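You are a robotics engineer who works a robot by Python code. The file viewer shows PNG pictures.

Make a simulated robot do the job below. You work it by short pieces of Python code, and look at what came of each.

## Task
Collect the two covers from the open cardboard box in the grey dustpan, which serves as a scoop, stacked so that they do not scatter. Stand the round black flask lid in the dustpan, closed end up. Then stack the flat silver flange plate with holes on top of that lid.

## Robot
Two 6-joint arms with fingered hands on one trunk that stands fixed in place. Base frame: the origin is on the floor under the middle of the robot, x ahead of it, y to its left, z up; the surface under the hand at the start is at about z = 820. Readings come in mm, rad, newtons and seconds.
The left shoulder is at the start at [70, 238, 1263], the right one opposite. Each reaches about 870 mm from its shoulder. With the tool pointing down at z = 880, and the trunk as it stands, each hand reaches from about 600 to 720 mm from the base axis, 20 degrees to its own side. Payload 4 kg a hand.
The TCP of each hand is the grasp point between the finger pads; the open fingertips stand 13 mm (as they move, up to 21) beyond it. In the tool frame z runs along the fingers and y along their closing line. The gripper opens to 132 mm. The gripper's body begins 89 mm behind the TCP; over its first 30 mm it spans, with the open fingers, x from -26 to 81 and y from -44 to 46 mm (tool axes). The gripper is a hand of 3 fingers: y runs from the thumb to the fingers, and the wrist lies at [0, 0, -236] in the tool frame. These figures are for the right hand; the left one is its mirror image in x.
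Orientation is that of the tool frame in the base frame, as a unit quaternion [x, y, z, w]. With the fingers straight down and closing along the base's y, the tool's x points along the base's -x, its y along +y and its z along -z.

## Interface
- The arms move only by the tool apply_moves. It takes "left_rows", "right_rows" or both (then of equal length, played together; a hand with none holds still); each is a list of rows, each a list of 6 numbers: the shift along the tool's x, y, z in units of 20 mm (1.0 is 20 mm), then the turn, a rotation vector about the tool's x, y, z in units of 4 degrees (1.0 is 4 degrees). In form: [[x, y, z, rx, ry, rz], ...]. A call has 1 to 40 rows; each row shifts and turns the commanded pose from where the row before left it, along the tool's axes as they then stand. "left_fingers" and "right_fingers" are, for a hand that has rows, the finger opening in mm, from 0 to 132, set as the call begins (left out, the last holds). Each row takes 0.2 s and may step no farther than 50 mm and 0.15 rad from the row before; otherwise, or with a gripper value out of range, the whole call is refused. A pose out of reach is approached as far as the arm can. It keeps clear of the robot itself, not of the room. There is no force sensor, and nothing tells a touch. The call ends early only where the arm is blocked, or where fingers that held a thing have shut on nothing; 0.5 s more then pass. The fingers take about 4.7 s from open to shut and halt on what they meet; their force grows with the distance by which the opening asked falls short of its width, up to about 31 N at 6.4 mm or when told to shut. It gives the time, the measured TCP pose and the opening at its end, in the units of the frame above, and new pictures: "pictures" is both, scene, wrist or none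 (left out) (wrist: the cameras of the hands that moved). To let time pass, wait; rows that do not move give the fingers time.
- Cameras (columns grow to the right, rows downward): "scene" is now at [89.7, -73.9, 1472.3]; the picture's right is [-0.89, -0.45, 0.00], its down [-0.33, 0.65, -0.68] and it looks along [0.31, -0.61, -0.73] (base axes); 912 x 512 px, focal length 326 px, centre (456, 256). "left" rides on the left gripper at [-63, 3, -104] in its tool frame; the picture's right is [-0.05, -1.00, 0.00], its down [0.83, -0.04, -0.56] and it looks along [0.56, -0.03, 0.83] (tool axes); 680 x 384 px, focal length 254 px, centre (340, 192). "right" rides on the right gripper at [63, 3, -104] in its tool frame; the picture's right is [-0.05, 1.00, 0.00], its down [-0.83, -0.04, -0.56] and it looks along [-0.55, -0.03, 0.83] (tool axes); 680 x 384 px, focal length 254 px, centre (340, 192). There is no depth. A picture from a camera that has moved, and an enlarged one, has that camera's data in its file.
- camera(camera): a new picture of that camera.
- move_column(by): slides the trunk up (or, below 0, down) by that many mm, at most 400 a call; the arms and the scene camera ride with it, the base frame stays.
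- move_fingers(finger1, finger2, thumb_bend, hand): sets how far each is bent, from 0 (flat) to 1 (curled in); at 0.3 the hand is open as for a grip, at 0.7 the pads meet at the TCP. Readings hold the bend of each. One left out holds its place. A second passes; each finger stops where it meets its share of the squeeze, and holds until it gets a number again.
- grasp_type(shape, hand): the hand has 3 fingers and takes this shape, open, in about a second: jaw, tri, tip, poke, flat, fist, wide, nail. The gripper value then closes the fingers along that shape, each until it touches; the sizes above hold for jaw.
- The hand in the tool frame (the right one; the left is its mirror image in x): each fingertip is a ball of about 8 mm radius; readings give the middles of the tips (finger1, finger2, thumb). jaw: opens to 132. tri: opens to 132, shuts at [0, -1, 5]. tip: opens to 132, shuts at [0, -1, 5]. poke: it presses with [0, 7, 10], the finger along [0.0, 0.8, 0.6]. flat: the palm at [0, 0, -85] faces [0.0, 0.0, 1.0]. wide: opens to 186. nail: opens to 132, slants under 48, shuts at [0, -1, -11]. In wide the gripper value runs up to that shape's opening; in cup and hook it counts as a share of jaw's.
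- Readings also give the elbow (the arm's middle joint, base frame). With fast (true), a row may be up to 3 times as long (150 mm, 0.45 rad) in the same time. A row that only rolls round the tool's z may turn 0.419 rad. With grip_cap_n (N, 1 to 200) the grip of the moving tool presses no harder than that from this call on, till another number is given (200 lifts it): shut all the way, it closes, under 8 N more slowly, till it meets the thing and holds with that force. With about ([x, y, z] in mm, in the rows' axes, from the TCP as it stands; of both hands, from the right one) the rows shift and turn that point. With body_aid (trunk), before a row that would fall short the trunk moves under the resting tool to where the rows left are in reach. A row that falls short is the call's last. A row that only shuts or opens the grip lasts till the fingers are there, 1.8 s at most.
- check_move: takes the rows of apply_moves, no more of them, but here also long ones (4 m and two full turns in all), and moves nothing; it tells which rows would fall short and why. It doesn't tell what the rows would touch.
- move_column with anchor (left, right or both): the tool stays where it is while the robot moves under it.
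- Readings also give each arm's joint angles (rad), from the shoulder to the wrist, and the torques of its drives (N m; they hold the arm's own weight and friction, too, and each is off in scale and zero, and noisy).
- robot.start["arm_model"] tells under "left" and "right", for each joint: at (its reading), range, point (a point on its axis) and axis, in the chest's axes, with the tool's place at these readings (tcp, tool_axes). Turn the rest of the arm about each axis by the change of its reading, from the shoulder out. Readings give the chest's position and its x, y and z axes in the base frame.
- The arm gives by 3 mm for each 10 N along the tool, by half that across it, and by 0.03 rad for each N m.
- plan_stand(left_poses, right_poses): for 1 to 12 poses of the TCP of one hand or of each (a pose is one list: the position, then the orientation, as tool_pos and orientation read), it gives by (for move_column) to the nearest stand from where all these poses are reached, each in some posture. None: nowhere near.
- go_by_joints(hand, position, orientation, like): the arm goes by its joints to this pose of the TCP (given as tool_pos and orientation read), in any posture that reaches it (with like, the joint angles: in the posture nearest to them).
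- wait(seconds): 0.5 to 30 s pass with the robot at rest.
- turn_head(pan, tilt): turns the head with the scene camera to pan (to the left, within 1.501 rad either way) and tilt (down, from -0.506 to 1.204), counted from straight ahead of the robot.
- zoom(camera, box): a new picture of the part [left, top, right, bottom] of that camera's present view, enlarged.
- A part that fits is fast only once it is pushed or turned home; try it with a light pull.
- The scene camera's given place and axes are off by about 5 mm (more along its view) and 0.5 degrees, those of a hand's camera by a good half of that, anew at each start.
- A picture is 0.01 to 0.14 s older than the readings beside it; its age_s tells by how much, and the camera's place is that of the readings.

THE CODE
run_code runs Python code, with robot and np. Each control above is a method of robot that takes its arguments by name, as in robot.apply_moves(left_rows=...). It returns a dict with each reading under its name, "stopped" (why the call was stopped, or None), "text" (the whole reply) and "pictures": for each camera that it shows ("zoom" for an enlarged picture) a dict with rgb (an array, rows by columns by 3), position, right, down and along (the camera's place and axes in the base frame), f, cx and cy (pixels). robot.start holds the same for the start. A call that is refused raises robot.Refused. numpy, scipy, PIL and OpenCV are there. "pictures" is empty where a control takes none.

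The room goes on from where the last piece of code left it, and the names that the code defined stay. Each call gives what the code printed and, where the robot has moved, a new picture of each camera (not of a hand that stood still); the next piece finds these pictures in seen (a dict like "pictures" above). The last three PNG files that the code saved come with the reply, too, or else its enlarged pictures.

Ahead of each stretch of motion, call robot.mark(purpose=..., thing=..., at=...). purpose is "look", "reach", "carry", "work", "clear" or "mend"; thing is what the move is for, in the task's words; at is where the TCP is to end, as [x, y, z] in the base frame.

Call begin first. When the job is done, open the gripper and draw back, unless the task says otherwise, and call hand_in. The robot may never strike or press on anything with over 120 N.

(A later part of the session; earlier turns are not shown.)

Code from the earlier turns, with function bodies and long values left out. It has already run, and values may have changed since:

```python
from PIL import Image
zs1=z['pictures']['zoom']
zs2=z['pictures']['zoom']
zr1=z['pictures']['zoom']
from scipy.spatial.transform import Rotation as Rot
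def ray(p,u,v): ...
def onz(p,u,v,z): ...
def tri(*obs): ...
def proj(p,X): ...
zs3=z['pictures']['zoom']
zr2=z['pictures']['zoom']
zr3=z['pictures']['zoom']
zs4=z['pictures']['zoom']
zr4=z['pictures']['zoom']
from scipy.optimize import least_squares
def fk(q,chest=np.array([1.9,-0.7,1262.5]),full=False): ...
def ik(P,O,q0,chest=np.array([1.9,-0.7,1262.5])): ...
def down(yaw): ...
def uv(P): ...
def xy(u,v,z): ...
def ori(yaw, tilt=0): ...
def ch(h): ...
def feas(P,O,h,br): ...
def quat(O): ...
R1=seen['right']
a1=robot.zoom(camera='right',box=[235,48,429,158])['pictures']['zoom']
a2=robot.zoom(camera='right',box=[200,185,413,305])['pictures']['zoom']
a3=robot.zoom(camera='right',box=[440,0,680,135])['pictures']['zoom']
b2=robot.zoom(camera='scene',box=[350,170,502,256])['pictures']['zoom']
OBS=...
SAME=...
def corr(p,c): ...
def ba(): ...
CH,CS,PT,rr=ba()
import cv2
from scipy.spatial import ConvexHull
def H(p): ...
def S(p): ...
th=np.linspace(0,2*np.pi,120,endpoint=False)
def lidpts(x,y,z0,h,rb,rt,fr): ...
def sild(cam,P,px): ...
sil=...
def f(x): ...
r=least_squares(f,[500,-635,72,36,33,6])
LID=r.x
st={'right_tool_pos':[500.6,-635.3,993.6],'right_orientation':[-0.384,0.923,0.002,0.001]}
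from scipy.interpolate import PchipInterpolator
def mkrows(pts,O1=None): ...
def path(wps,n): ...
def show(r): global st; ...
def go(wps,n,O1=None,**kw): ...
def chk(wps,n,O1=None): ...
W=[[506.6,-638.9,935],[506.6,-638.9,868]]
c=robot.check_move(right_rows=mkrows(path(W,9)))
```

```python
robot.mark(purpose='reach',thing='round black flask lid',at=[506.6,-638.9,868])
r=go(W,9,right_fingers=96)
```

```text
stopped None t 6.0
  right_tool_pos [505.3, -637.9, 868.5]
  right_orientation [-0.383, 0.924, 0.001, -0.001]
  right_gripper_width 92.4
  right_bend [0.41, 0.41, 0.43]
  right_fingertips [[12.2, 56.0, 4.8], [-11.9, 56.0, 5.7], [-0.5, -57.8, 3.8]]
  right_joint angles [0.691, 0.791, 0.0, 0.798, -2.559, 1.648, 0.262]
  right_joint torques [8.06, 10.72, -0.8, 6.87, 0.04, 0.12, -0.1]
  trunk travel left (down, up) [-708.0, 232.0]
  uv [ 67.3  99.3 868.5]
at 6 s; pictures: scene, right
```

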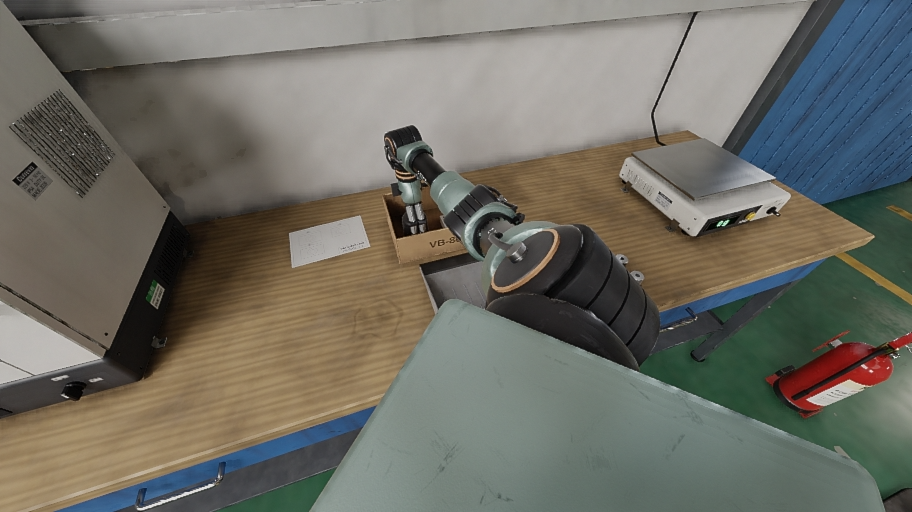

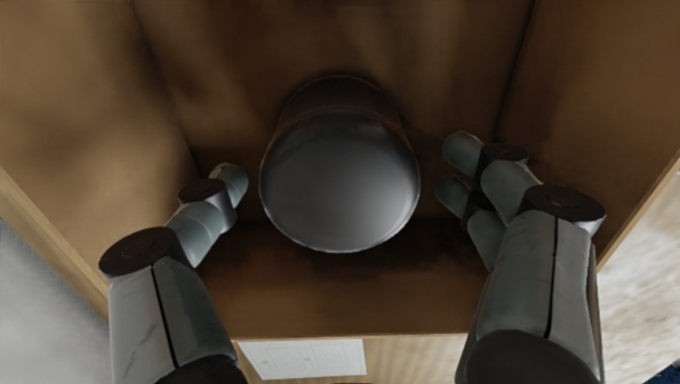

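```python
R2=seen['right']
c1=robot.zoom(camera='right',box=[160,62,520,265])['pictures']['zoom']
im=c1['rgb'].copy()
q=proj(H(c1),lidpts(LID[0],LID[1],824.5,*LID[2:]));hv=q[ConvexHull(q).vertices]
for p in hv[::3]: cv2.circle(im,(int(round(p[0])),int(round(p[1]))),1,(0,255,0),-1)
im=(255*(im/255.)**0.6).astype(np.uint8)
Image.fromarray(im).resize((1360,768),Image.LANCZOS).save('o.png')
```

```text
at 6 s; pictures: o.png
```

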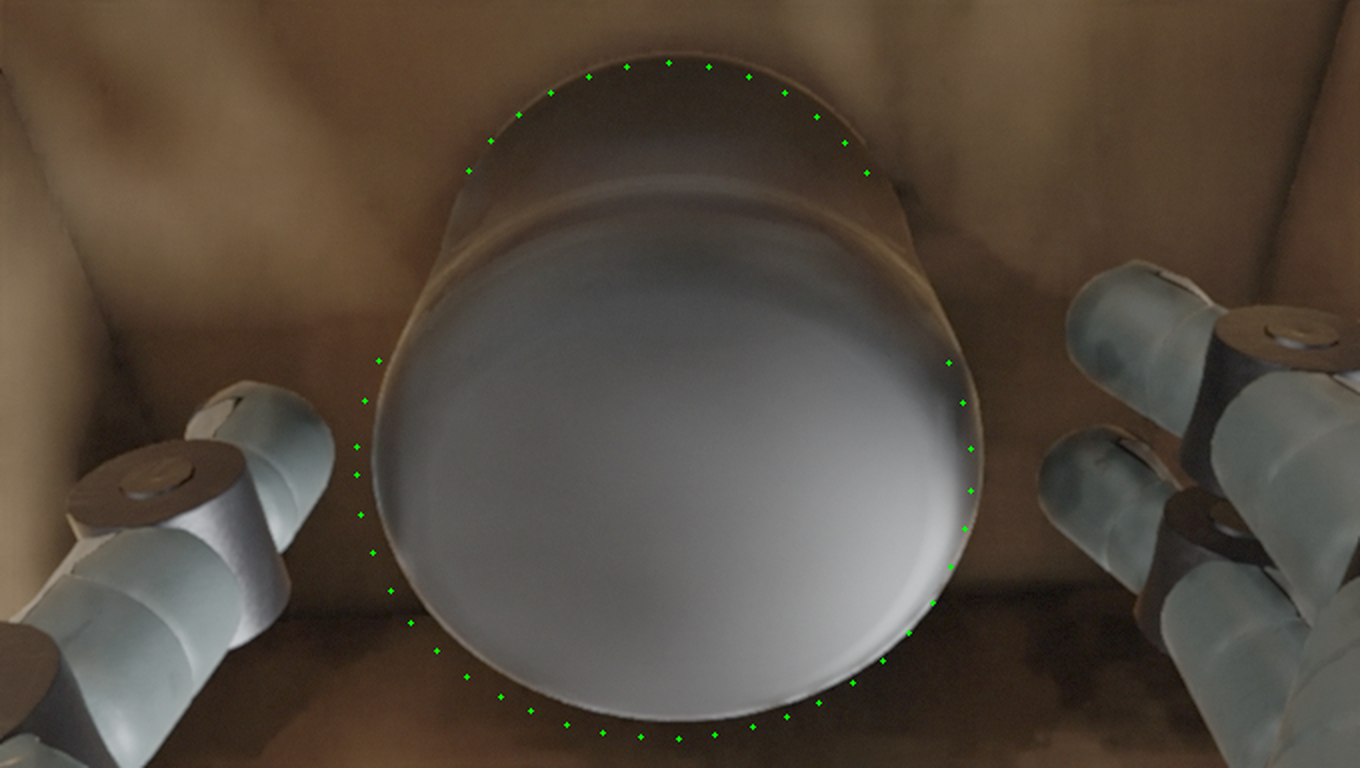

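```python
r=robot.apply_moves(right_rows=[[0]*6],right_fingers=0,grip_cap_n=15);show(r)
```

```text
stopped None t 8.0
  right_tool_pos [505.1, -638.2, 868.2]
  right_orientation [-0.383, 0.924, 0.001, -0.001]
  right_gripper_width 64.9
  right_bend [0.51, 0.52, 0.49]
  right_fingertips [[11.8, 39.9, 5.5], [-11.6, 37.5, 4.7], [-0.2, -43.2, 3.2]]
  right_joint angles [0.691, 0.791, 0.0, 0.796, -2.559, 1.646, 0.262]
  right_joint torques [8.36, 10.31, -0.75, 6.67, 0.01, 0.09, -0.15]
  trunk travel left (down, up) [-708.0, 232.0]
  uv [ 67.7  99.4 868.2]
at 8 s; pictures: scene, right
```

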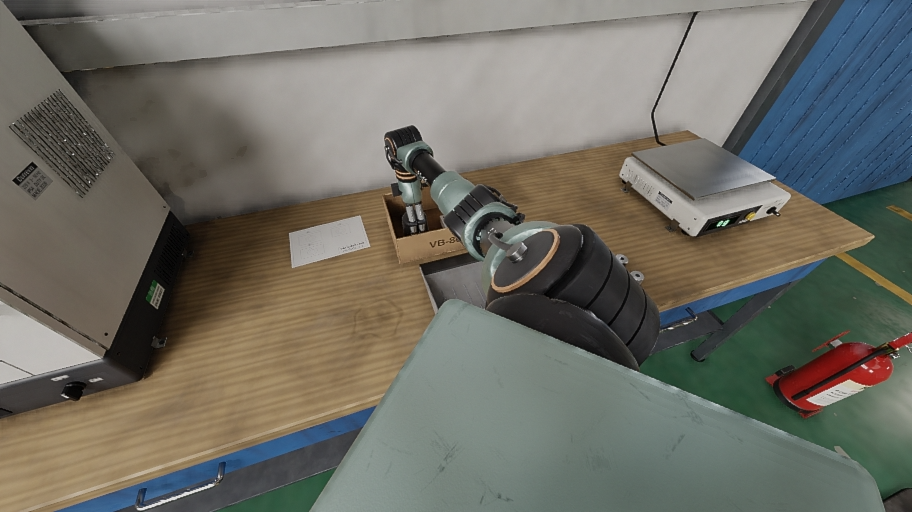

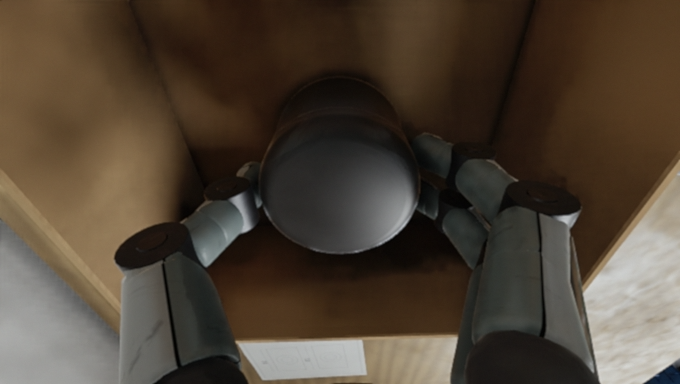

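```python
R3=seen['right']
for u,v in [(68,99),(85,50),(105,0),(125,-45),(140,-80),(152,-115),(160,-60),(170,-20),(180,40),(187,102)]:
    L=[]
    for z in range(660,1040,10):
        ok,q=feas(xy(u,v,z),ori(45),0,'D')
        if ok and q[1]<1.45 and q[5]<1.97 and q[3]>0.3: L.append(z)
    print(u,v,min(L),max(L))
```

```text
68 99 790 1010
85 50 690 1010
105 0 660 950
125 -45 660 830
140 -80 660 790
152 -115 660 760
160 -60 660 790
170 -20 660 820
180 40 690 930
187 102 820 1030
at 8 s; pictures: none, as the robot has not moved
```

```python
TG=xy(152,-115,867)
robot.mark(purpose='carry',thing='round black flask lid',at=TG.tolist())
r=robot.move_column(by=180);show(r)
W=[xy(105,5,1030),xy(130,-55,985),xy(148,-103,925),xy(152,-115,882)]
chk(W,14,ori(45))
for p in path(W,14): print(uv(p),np.round(feas(p,ori(45),180,'D')[1],2).tolist())
```

```text
stopped None t 10.8
  right_tool_pos [505.1, -637.9, 1047.1]
  right_orientation [-0.383, 0.924, 0.001, -0.001]
  right_gripper_width 64.8
  right_bend [0.51, 0.52, 0.49]
  right_fingertips [[11.8, 39.9, 5.5], [-11.6, 37.5, 4.7], [-0.2, -43.2, 3.2]]
  right_joint angles [0.686, 0.792, 0.0, 0.798, -2.555, 1.646, 0.262]
  right_joint torques [8.56, 11.08, -0.83, 7.16, 0.07, 0.13, -0.09]
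  trunk travel left (down, up) [-888.0, 52.0]
  uv [  67.5   99.2 1047.1]
every row is in reach
right fingertips at the last pose, as now bent (base frame): [[258.0, -526.0, 878.0], [276.0, -511.0, 878.0], [326.0, -577.0, 879.0]]
[  70.7   90.9 1046.9] [0.64, 0.8, 0.0, 0.85, -2.53, 1.65, 0.29]
[  76.1   77.2 1046. ] [0.54, 0.84, 0.0, 0.96, -2.45, 1.67, 0.35]
[  83.2   59.1 1043.6] [0.41, 0.89, 0.0, 1.09, -2.34, 1.67, 0.42]
[  91.8   37.5 1039.2] [0.27, 0.96, 0.0, 1.22, -2.23, 1.63, 0.5]
[ 101.3   13.9 1032.8] [0.1, 1.05, 0.0, 1.35, -2.11, 1.56, 0.59]
[ 111.4  -10.5 1022.8] [-0.08, 1.15, 0.0, 1.45, -1.98, 1.45, 0.68]
[ 121.5  -34.4 1004.6] [-0.25, 1.23, 0.0, 1.53, -1.9, 1.3, 0.74]
[130.5 -56.3 983.8] [-0.4, 1.29, 0.0, 1.58, -1.86, 1.18, 0.79]
[138.4 -76.8 963. ] [-0.51, 1.31, 0.0, 1.61, -1.86, 1.08, 0.83]
[144.7 -93.8 941.8] [-0.55, 1.27, 0.0, 1.63, -1.91, 1.04, 0.85]
[ 148.4 -104.2  922. ] [-0.53, 1.18, 0.0, 1.61, -1.98, 1.06, 0.83]
[ 150.4 -110.2  904.3] [-0.5, 1.1, 0.0, 1.58, -2.04, 1.08, 0.8]
[ 151.5 -113.5  890.5] [-0.47, 1.04, 0.0, 1.55, -2.09, 1.09, 0.77]
[ 152. -115.  882.] [-0.45, 1.01, 0.0, 1.53, -2.12, 1.1, 0.75]
at 11 s; pictures: scene, right, left
```

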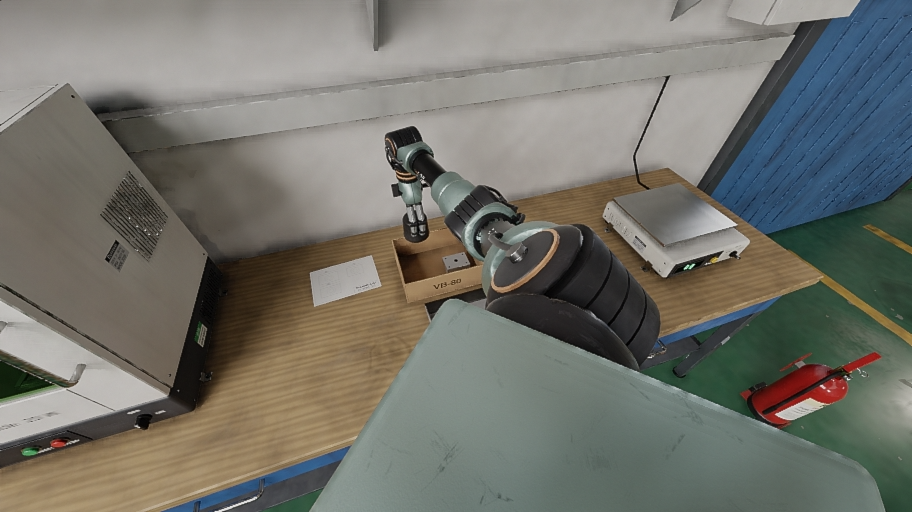

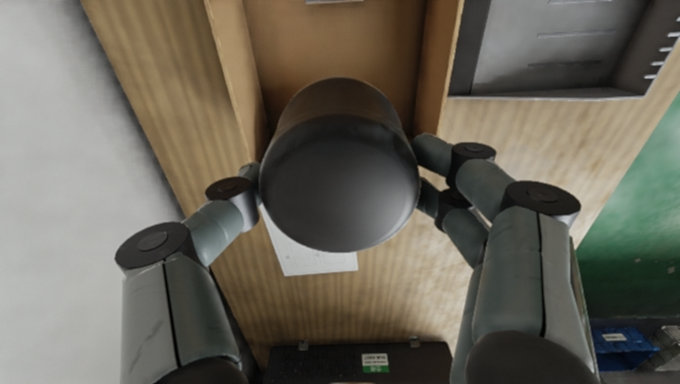

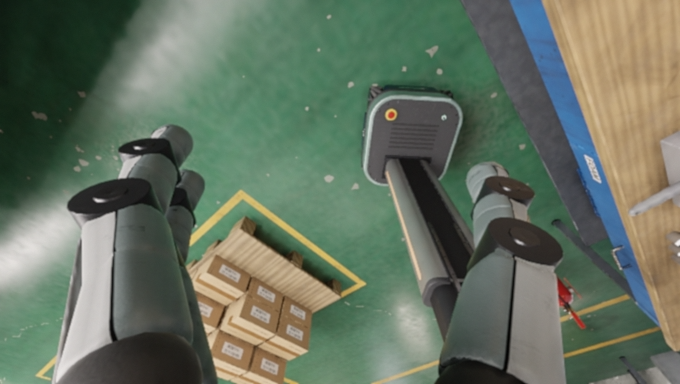

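```python
R4=seen['right']
d1=robot.zoom(camera='right',box=[440,0,680,135])['pictures']['zoom']
d2=robot.zoom(camera='scene',box=[370,200,522,310])['pictures']['zoom']
d3=robot.zoom(camera='left',box=[560,120,680,270])['pictures']['zoom']
```

```text
at 11 s; pictures: 037_zoom.png, 038_zoom.png, 039_zoom.png
```

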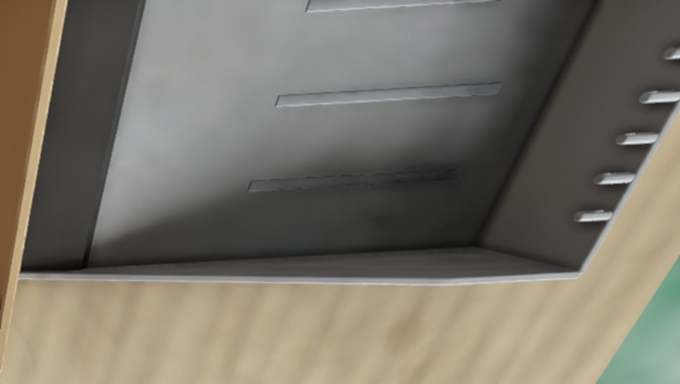

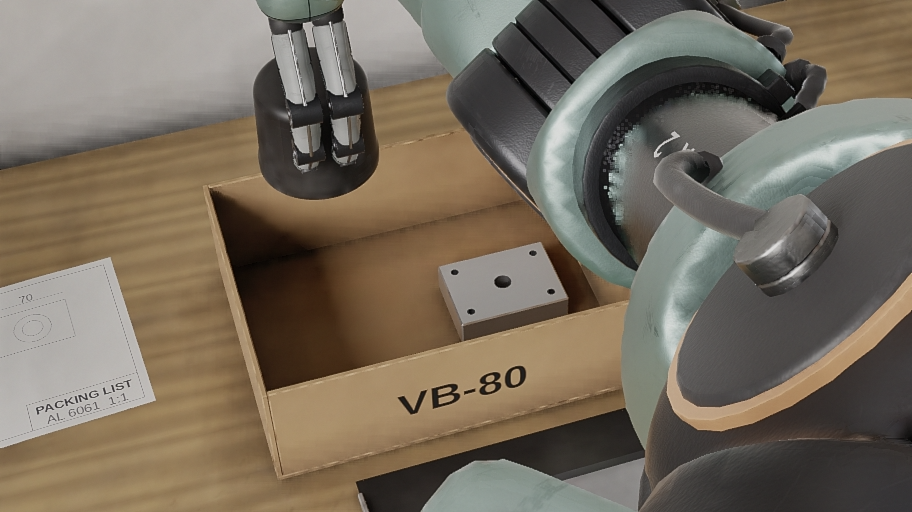

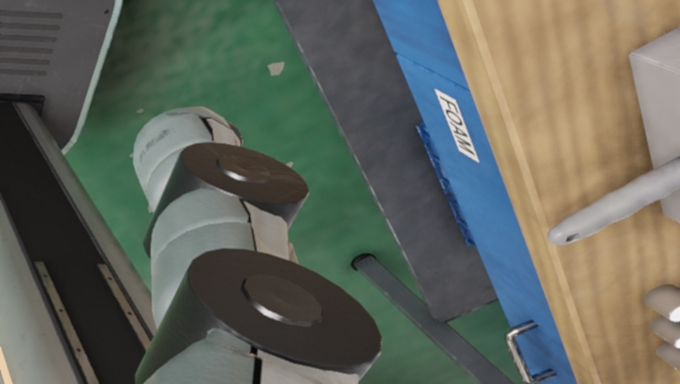

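```python
print(uv(onz(H(d1),477,245,823)))
for zz in (860,870,880,890): print(zz,uv(onz(H(d1),581,275,zz)),uv(onz(H(d1),577,217,zz-5)),uv(onz(H(d1),641,97,zz-5)),uv(onz(S(zs2),481,383,zz-5)))
print([uv(onz(H(d1),*a,823)) for a in [(250,187),(277,101),(308,6)]])
print([uv(onz(S(d2),*a,845)) for a in [(503,282),(455,272),(533,253),(551,292),(471,311)]])
for zz in (821,823,825,827):print(uv(onz(S(d2),569,314,zz)),uv(onz(S(d2),568,299,845)))
```

```text
[  48.9 -229.8  823. ]
860 [  44.6 -240.2  860. ] [  65.3 -231.1  855. ] [ 104.6 -229.6  855. ] [ 145.3 -212.2  855. ]
870 [  47.5 -228.7  870. ] [  67.4 -220.1  865. ] [ 105.4 -218.6  865. ] [ 142.2 -218.5  865. ]
880 [  50.3 -217.2  880. ] [  69.6 -209.1  875. ] [ 106.2 -207.6  875. ] [ 139.2 -224.8  875. ]
890 [  53.2 -205.7  890. ] [  71.7 -198.   885. ] [ 107.  -196.6  885. ] [ 136.2 -231.1  885. ]
[array([  76.6, -122.9,  823. ]), array([ 107.2, -122.4,  823. ]), array([ 137.1, -122.3,  823. ])]
[array([187.9, 101.6, 845. ]), array([158. , 122.1, 845. ]), array([217.9, 121.9, 845. ]), array([217.5,  81.4, 845. ]), array([157.6,  82.4, 845. ])]
[230.3  77.1 821. ] [226.7  71.2 845. ]
[229.7  75.5 823. ] [226.7  71.2 845. ]
[229.   73.8 825. ] [226.7  71.2 845. ]
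[228.4  72.2 827. ] [226.7  71.2 845. ]
at 11 s; pictures: none, as the robot has not moved
```

```python
W=[xy(105,5,1030),xy(130,-55,985),xy(148,-103,925),xy(152,-115,877)]
r=go(W,16,ori(45))
```

```text
stopped None t 14.4
  right_tool_pos [295.6, -544.1, 878.3]
  right_orientation [-0.383, 0.924, -0.002, 0.0]
  right_gripper_width 64.8
  right_bend [0.51, 0.52, 0.49]
  right_fingertips [[11.8, 39.9, 5.5], [-11.6, 37.5, 4.7], [-0.6, -42.4, 3.9]]
  right_joint angles [-0.454, 1.0, 0.0, 1.532, -2.129, 1.093, 0.749]
  right_joint torques [1.23, 11.85, -0.72, 3.81, -0.09, -0.02, -0.09]
  trunk travel left (down, up) [-888.0, 52.0]
  uv [ 149.9 -115.   878.3]
at 14 s; pictures: scene, right
```

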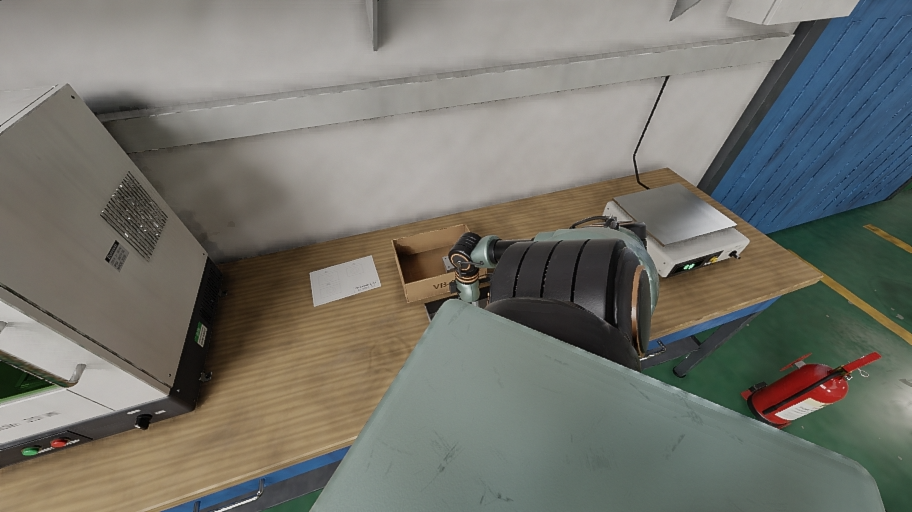

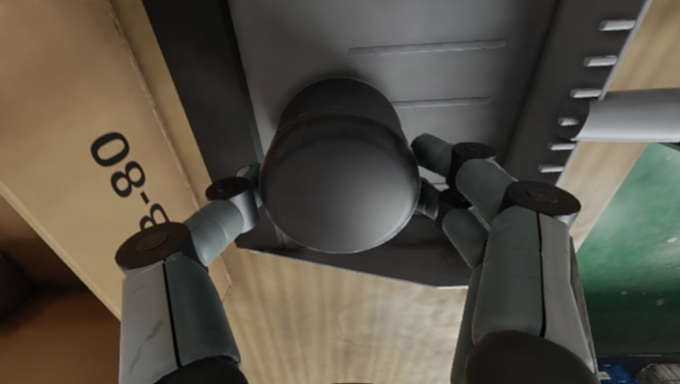

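```python
R5=seen['right']
for zz in (821,823,825): print([uv(onz(H(R5),*a,zz)) for a in [(348,51),(505,43),(489,100)]])
e0=robot.zoom(camera='right',box=[160,30,560,262])['pictures']['zoom']
p=np.array(st['right_tool_pos'])
r=go([[p[0],p[1],865.8]],5)
e1=robot.zoom(camera='right',box=[160,30,560,262])['pictures']['zoom']
```

```text
[array([ 198.7, -121.6,  821. ]), array([ 198.7, -208. ,  821. ]), array([ 168.4, -207.7,  821. ])]
[array([ 198.9, -121.5,  823. ]), array([ 198.9, -206.9,  823. ]), array([ 168.9, -206.6,  823. ])]
[array([ 199. , -121.5,  825. ]), array([ 199. , -205.8,  825. ]), array([ 169.4, -205.4,  825. ])]
stopped None t 15.6
  right_tool_pos [294.0, -545.5, 868.0]
  right_orientation [-0.383, 0.924, -0.003, 0.0]
  right_gripper_width 64.8
  right_bend [0.51, 0.52, 0.49]
  right_fingertips [[11.8, 39.9, 5.5], [-11.6, 37.5, 4.7], [-0.2, -44.2, 4.1]]
  right_joint angles [-0.424, 0.956, 0.0, 1.492, -2.161, 1.096, 0.714]
  right_joint torques [1.09, 9.39, -0.75, 2.77, 0.13, 0.18, -0.2]
  trunk travel left (down, up) [-888.0, 52.0]
  uv [ 152.  -115.2  868. ]
at 16 s; pictures: scene, right, 042_zoom.png, 044_zoom.png
```

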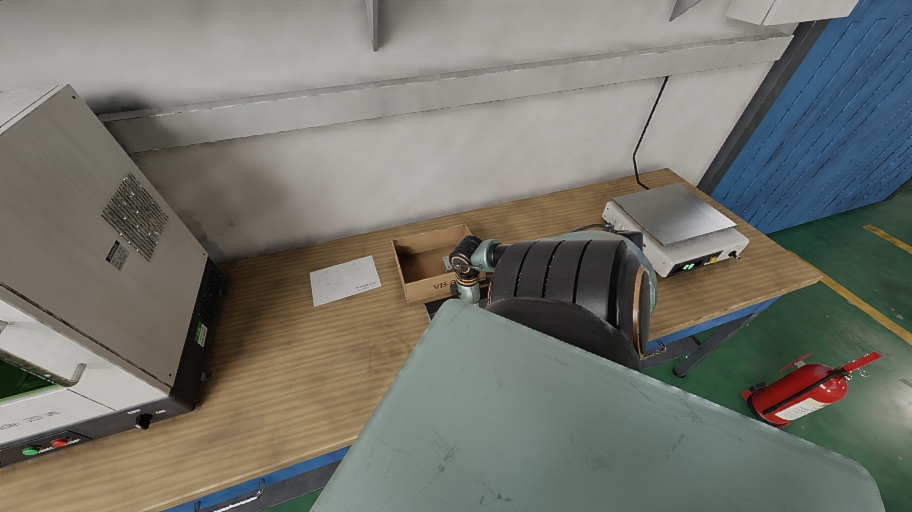

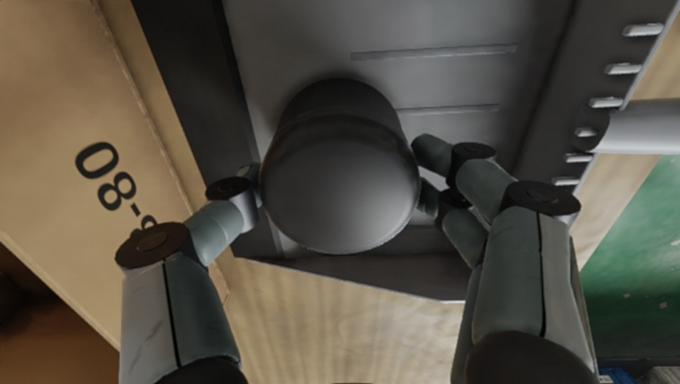

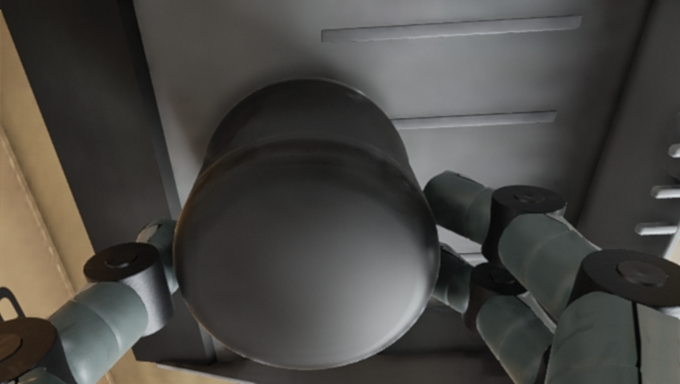

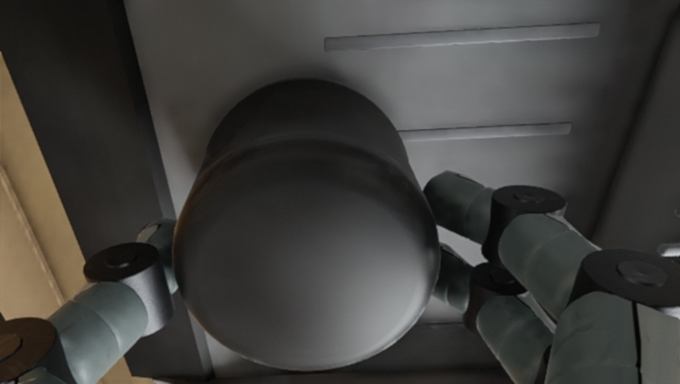

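```python
p=np.array(st['right_tool_pos'])
robot.mark(purpose='clear',thing='round black flask lid',at=[p[0],p[1],922])
r=robot.apply_moves(right_rows=[[0]*6],right_fingers=88);show(r)
e2=robot.zoom(camera='right',box=[160,62,520,265])['pictures']['zoom']
assert r['right_gripper_width']>80
r=go([[p[0],p[1],924]],5)
e3=robot.zoom(camera='right',box=[200,50,480,208])['pictures']['zoom']
def big(p,name,g=0.65,pts=None):
    im=(255*(p['rgb']/255.)**g).astype(np.uint8)
    im=np.array(Image.fromarray(im).resize((im.shape[1]*2,im.shape[0]*2),Image.LANCZOS))
    if pts is not None:
        for a in pts: cv2.circle(im,(int(round(a[0]*2)),int(round(a[1]*2))),2,(0,255,0),-1)
    Image.fromarray(im).save(name)
big(e2,'e2.png');big(e3,'e3.png')
```

```text
stopped None t 17.0
  right_tool_pos [293.5, -546.1, 865.5]
  right_orientation [-0.384, 0.923, -0.002, 0.0]
  right_gripper_width 84.7
  right_bend [0.44, 0.44, 0.45]
  right_fingertips [[12.2, 51.3, 4.7], [-12.3, 52.7, 5.2], [0.4, -53.6, 3.8]]
  right_joint angles [-0.421, 0.949, 0.0, 1.485, -2.164, 1.098, 0.709]
  right_joint torques [1.79, 11.46, -0.78, 3.55, -0.01, 0.06, -0.13]
  trunk travel left (down, up) [-888.0, 52.0]
  uv [ 152.8 -115.1  865.5]
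stopped None t 18.4
  right_tool_pos [295.5, -544.1, 924.8]
  right_orientation [-0.383, 0.924, -0.002, 0.0]
  right_gripper_width 84.7
  right_bend [0.44, 0.44, 0.45]
  right_fingertips [[12.2, 51.3, 4.7], [-12.3, 52.7, 5.2], [0.4, -53.6, 3.8]]
  right_joint angles [-0.637, 1.276, 0.0, 1.667, -1.937, 0.962, 0.901]
  right_joint torques [1.45, 11.47, -0.78, 2.17, 0.04, -0.01, -0.07]
  trunk travel left (down, up) [-888.0, 52.0]
  uv [ 149.9 -115.1  924.8]
at 18 s; pictures: scene, right, e2.png, e3.png
```

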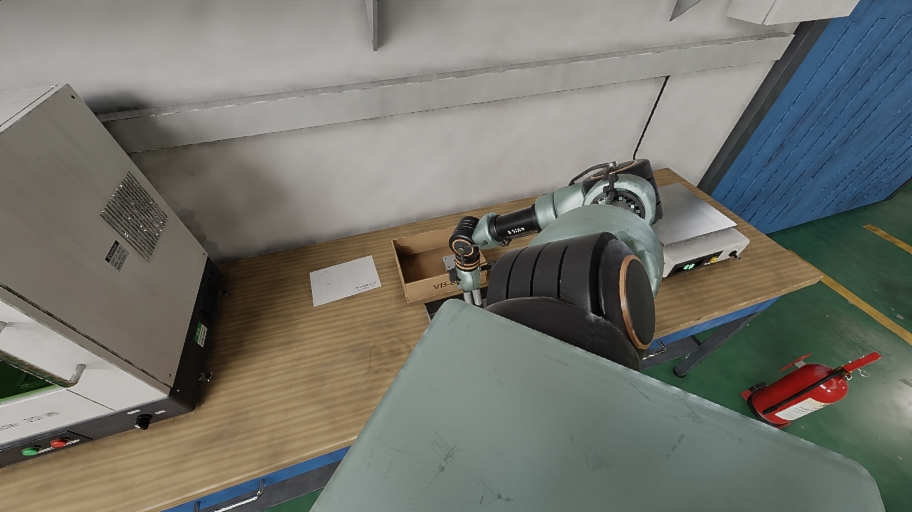

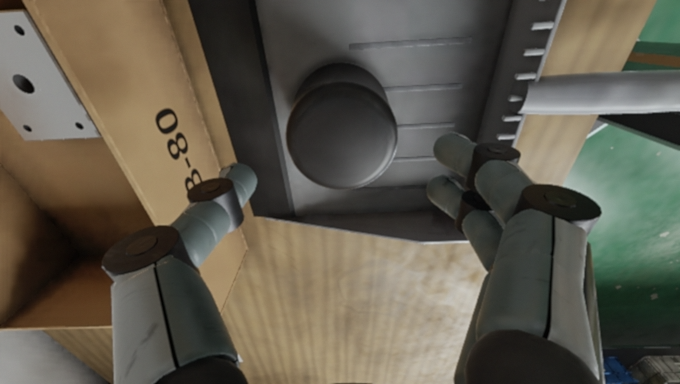

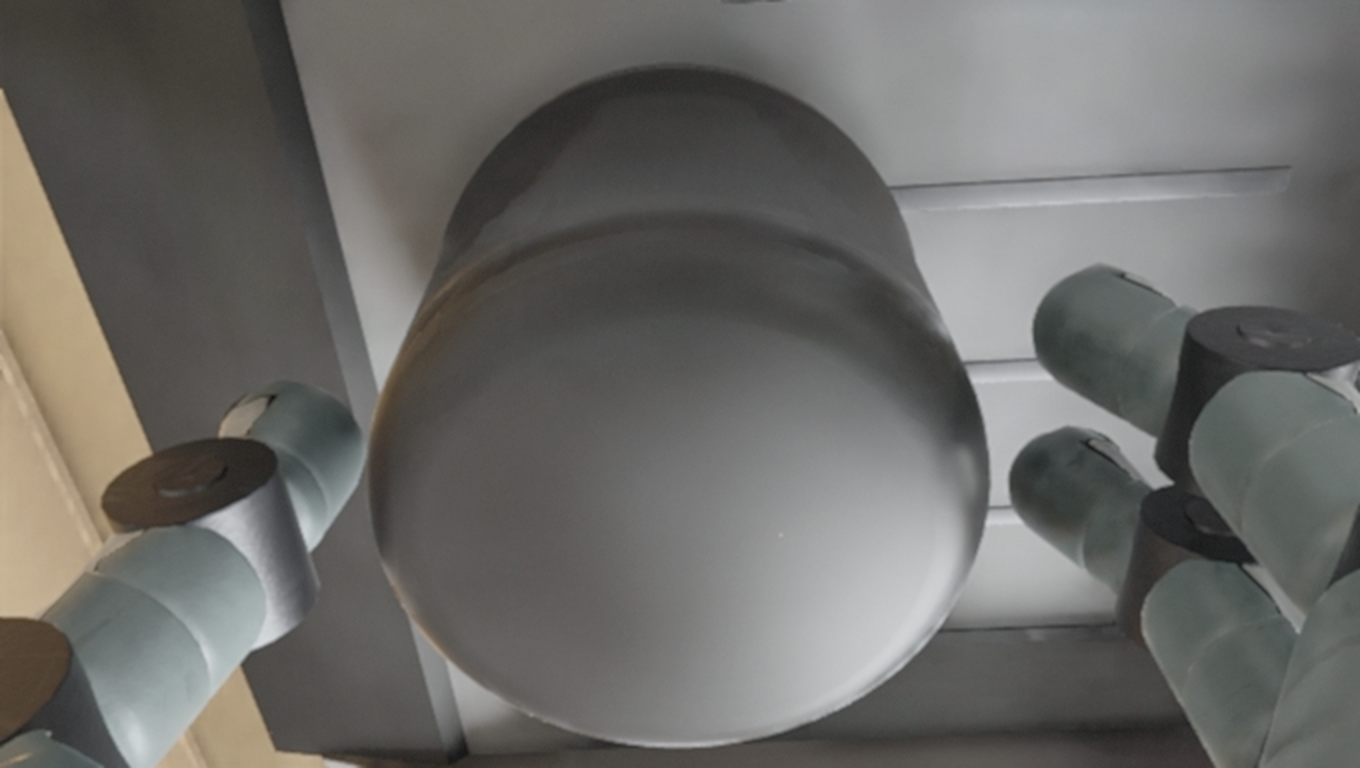

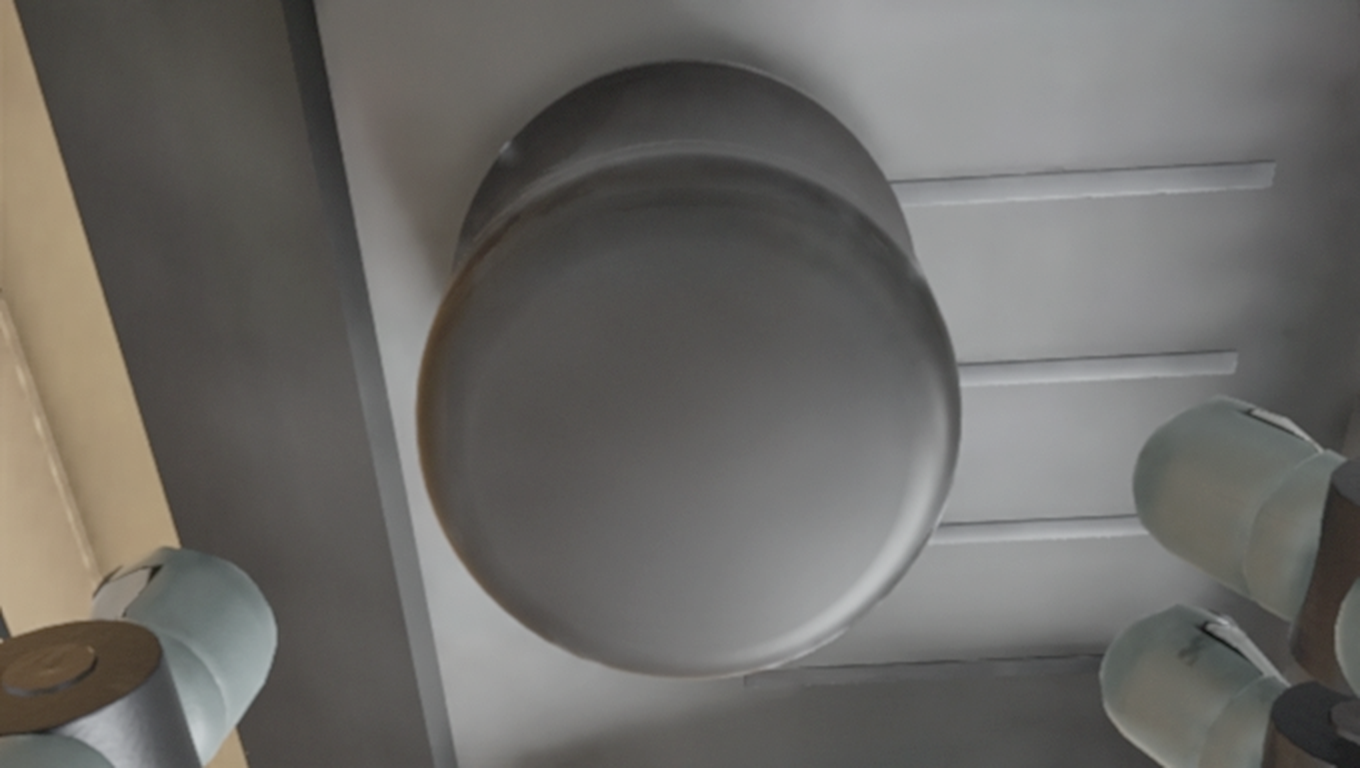

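```python
R6=seen['right']
sil2=[(H(e2),np.array([(680,64),(530,112),(462,192),(830,122),(893,195),(368,485),(990,480),(680,747),(430,641),(935,635),(540,718),(830,714),(410,325),(945,325)])/2),
      (H(e3),np.array([(685,60),(510,140),(865,150),(590,82),(780,80),(416,410),(961,410),(690,678),(490,600),(885,600),(580,657),(800,657),(440,297),(935,295)])/2)]
def f(x): return np.concatenate([sild(c,lidpts(x[0],x[1],x[6],*x[2:6]),p)*np.linalg.norm(c['position']-[294,-545,870])/c['f'] for c,p in sil2]+[[(x[6]-824)/2,(x[5]-10)/3]])
r=least_squares(f,[294,-545,68,37,35,10,824]);print(r.x,r.fun,uv([r.x[0],r.x[1],r.x[6]+r.x[2]]));LID2=r.x
print('plate holes',[uv(onz(H(R6),*a,845)) for a in [(23,84),(19.5,30),(28,128.5),(79,125.5)]])
W=[xy(155,-85,950),xy(165,-35,975),xy(178,40,1000),xy(187.6,101,1010)]
chk(W,14,ori(45))
for p in path(W,14): print(uv(p),np.round(feas(p,ori(45),180,'D')[1],2).tolist())
```

```text
[ 295.5 -544.2   63.8   38.4   35.2    9.7  823.7] [ 1.1  0.7  0.4  0.4  0.6 -0.5  1.1 -0.1 -0.4  0.8 -0.4  0.3 -0.1  0.8 -0.6  0.2 -1.4 -0.4 -0.9  0.2 -0.8 -0.3  0.5 -0.2 -0.  -0.2  0.2 -0.8 -0.1
 -0.1] [ 150.  -115.   887.5]
plate holes [array([186.7, 100.3, 845. ]), array([216.7,  79.7, 845. ]), array([156.4, 119.4, 845. ]), array([157. ,  79.9, 845. ])]
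every row is in reach
right fingertips at the last pose, as now bent (base frame): [[376.0, -698.0, 1004.0], [392.0, -680.0, 1004.0], [458.0, -763.0, 1005.0]]
[ 150.6 -110.4  929.4] [-0.62, 1.27, 0.0, 1.65, -1.92, 0.98, 0.88]
[ 151.9 -102.3  936.8] [-0.62, 1.31, 0.0, 1.64, -1.88, 0.97, 0.87]
[153.9 -90.8 946. ] [-0.61, 1.34, 0.0, 1.62, -1.83, 0.97, 0.84]
[156.7 -75.6 955.7] [-0.58, 1.36, 0.0, 1.58, -1.79, 0.99, 0.8]
[160.6 -57.  965.4] [-0.51, 1.33, 0.0, 1.52, -1.78, 1.06, 0.73]
[164.8 -36.  974.6] [-0.39, 1.28, 0.0, 1.45, -1.81, 1.15, 0.66]
[168.8 -13.8 983.4] [-0.26, 1.22, 0.0, 1.36, -1.86, 1.24, 0.57]
[172.7   8.9 991.4] [-0.12, 1.16, 0.0, 1.25, -1.93, 1.33, 0.49]
[176.4  30.9 997.8] [0.03, 1.1, 0.0, 1.13, -2.02, 1.41, 0.39]
[ 179.8   51.2 1002.4] [0.18, 1.04, 0.0, 1.01, -2.11, 1.46, 0.3]
[ 182.6   69.1 1005.7] [0.32, 1.0, 0.0, 0.87, -2.21, 1.48, 0.21]
[ 184.9   83.8 1008. ] [0.46, 0.96, 0.0, 0.73, -2.31, 1.48, 0.13]
[ 186.6   94.5 1009.3] [0.57, 0.93, 0.0, 0.6, -2.4, 1.47, 0.06]
[ 187.5  101.  1010. ] [0.67, 0.92, 0.0, 0.5, -2.46, 1.45, 0.01]
at 18 s; pictures: scene
```

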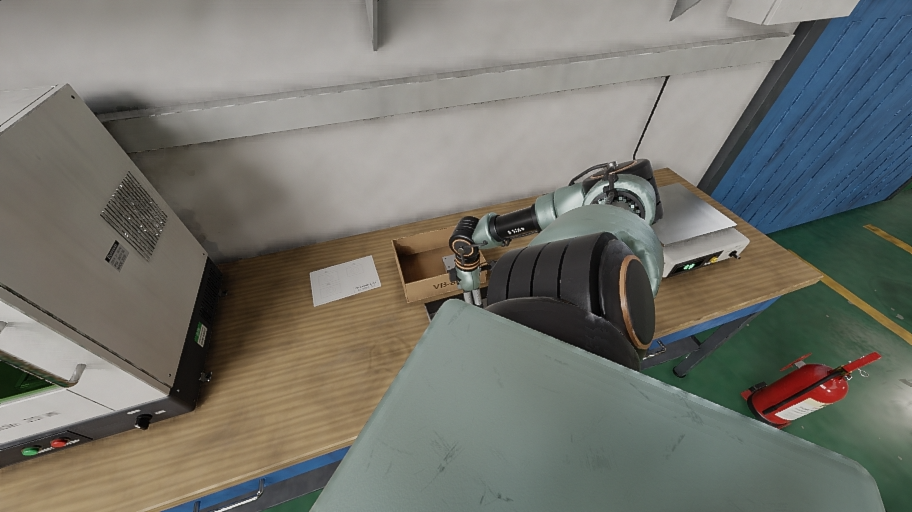

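```python
robot.mark(purpose='reach',thing='flat silver flange plate with holes',at=xy(187.3,101,842).tolist())
W=[xy(155,-85,952),xy(165,-35,982),xy(178,40,1014),xy(187.3,101,1028)]
r=go(W,14,ori(45))
g1=robot.zoom(camera='right',box=[240,20,440,133])['pictures']['zoom'];big(g1,'g1.png',1)
```

```text
stopped None t 21.6
  right_tool_pos [421.4, -727.8, 1026.8]
  right_orientation [-0.385, 0.923, 0.004, 0.002]
  right_gripper_width 84.7
  right_bend [0.44, 0.44, 0.45]
  right_fingertips [[12.2, 51.3, 4.7], [-12.3, 52.7, 5.2], [0.4, -53.6, 3.8]]
  right_joint angles [0.644, 0.948, 0.0, 0.56, -2.426, 1.499, 0.021]
  right_joint torques [6.28, 12.5, -0.83, 6.4, -0.09, 0.01, -0.07]
  trunk travel left (down, up) [-888.0, 52.0]
  uv [ 190.2  103.9 1026.8]
at 22 s; pictures: scene, right, g1.png
```

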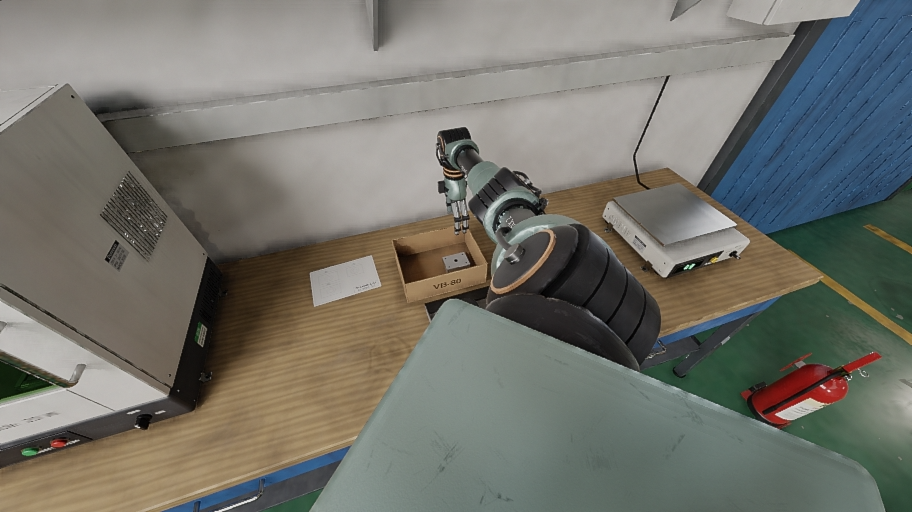

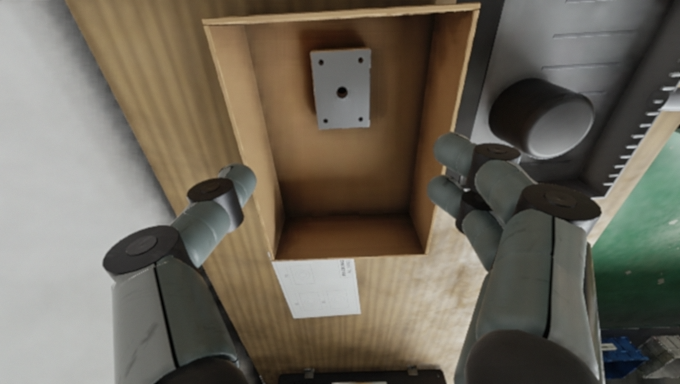

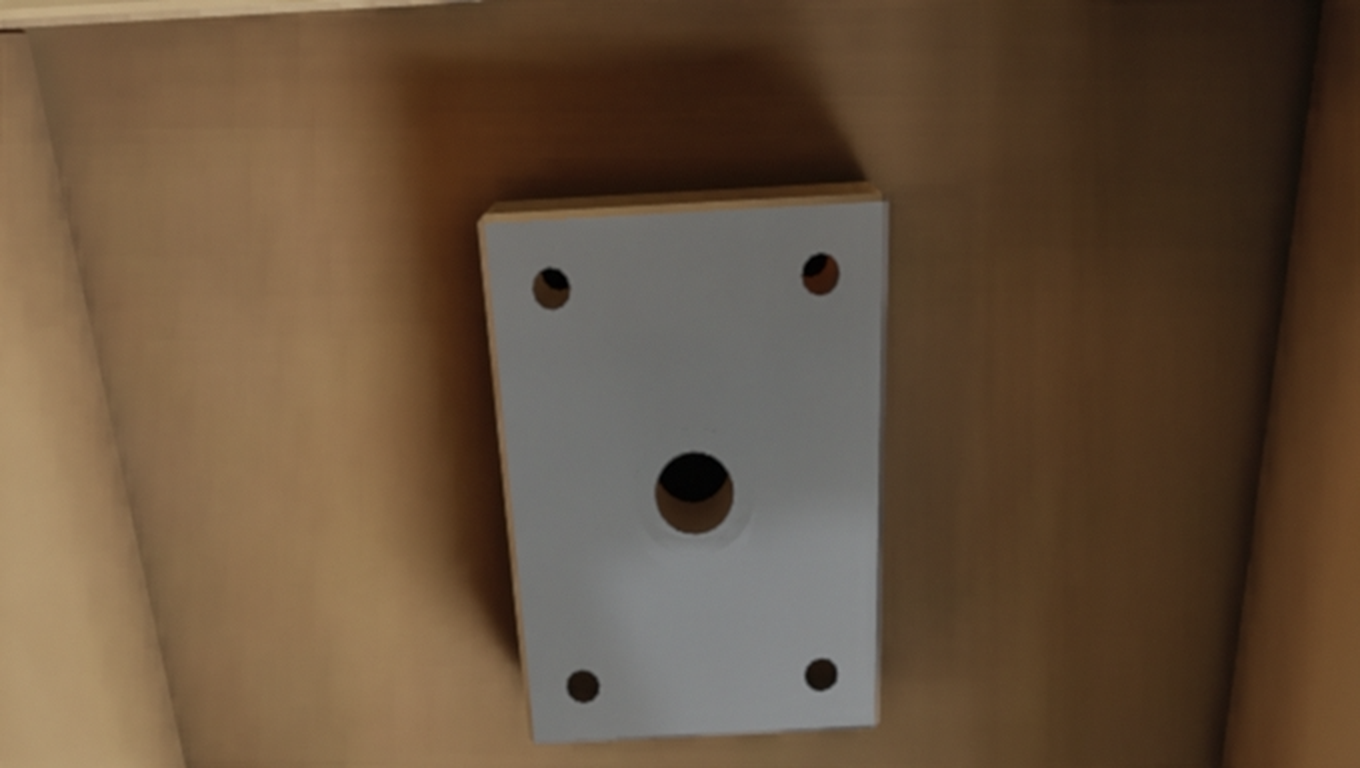

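```python
R7=seen['right']
g2=robot.zoom(camera='right',box=[450,66,630,168])['pictures']['zoom'];big(g2,'g2.png')
hp={'h0':(694,493),'h1':(583,686),'h2':(551,288),'h3':(820,274),'h4':(821,675)}
pc=[]
for n,a in hp.items():
    P=uv(onz(H(g1),a[0]/2,a[1]/2,845));pc.append(P);print(n,P)
pc=np.mean(pc,0);print(pc)
assert np.abs(pc[:2]-uv(st['right_tool_pos'])[:2]).max()<7
r=robot.move_column(by=-160);show(r)
g3=robot.zoom(camera='right',box=[140,50,540,276])['pictures']['zoom'];big(g3,'g3.png',0.8)
```

```text
h0 [186.9 101.  845. ]
h1 [156.8 120.8 845. ]
h2 [216.9 121.  845. ]
h3 [216.9  81.1 845. ]
h4 [156.8  80.8 845. ]
[186.9 100.9 845. ]
stopped None t 24.1
  right_tool_pos [421.6, -726.4, 867.5]
  right_orientation [-0.383, 0.924, 0.002, 0.001]
  right_gripper_width 84.7
  right_bend [0.44, 0.44, 0.45]
  right_fingertips [[12.2, 51.3, 4.7], [-12.3, 52.7, 5.2], [0.4, -53.6, 3.8]]
  right_joint angles [0.634, 0.949, 0.0, 0.576, -2.421, 1.503, 0.031]
  right_joint torques [7.01, 12.43, -0.73, 5.59, -0.12, -0.02, -0.2]
  trunk travel left (down, up) [-728.0, 212.0]
  uv [189.  103.1 867.5]
at 24 s; pictures: scene, right, left, g2.png, g3.png
```

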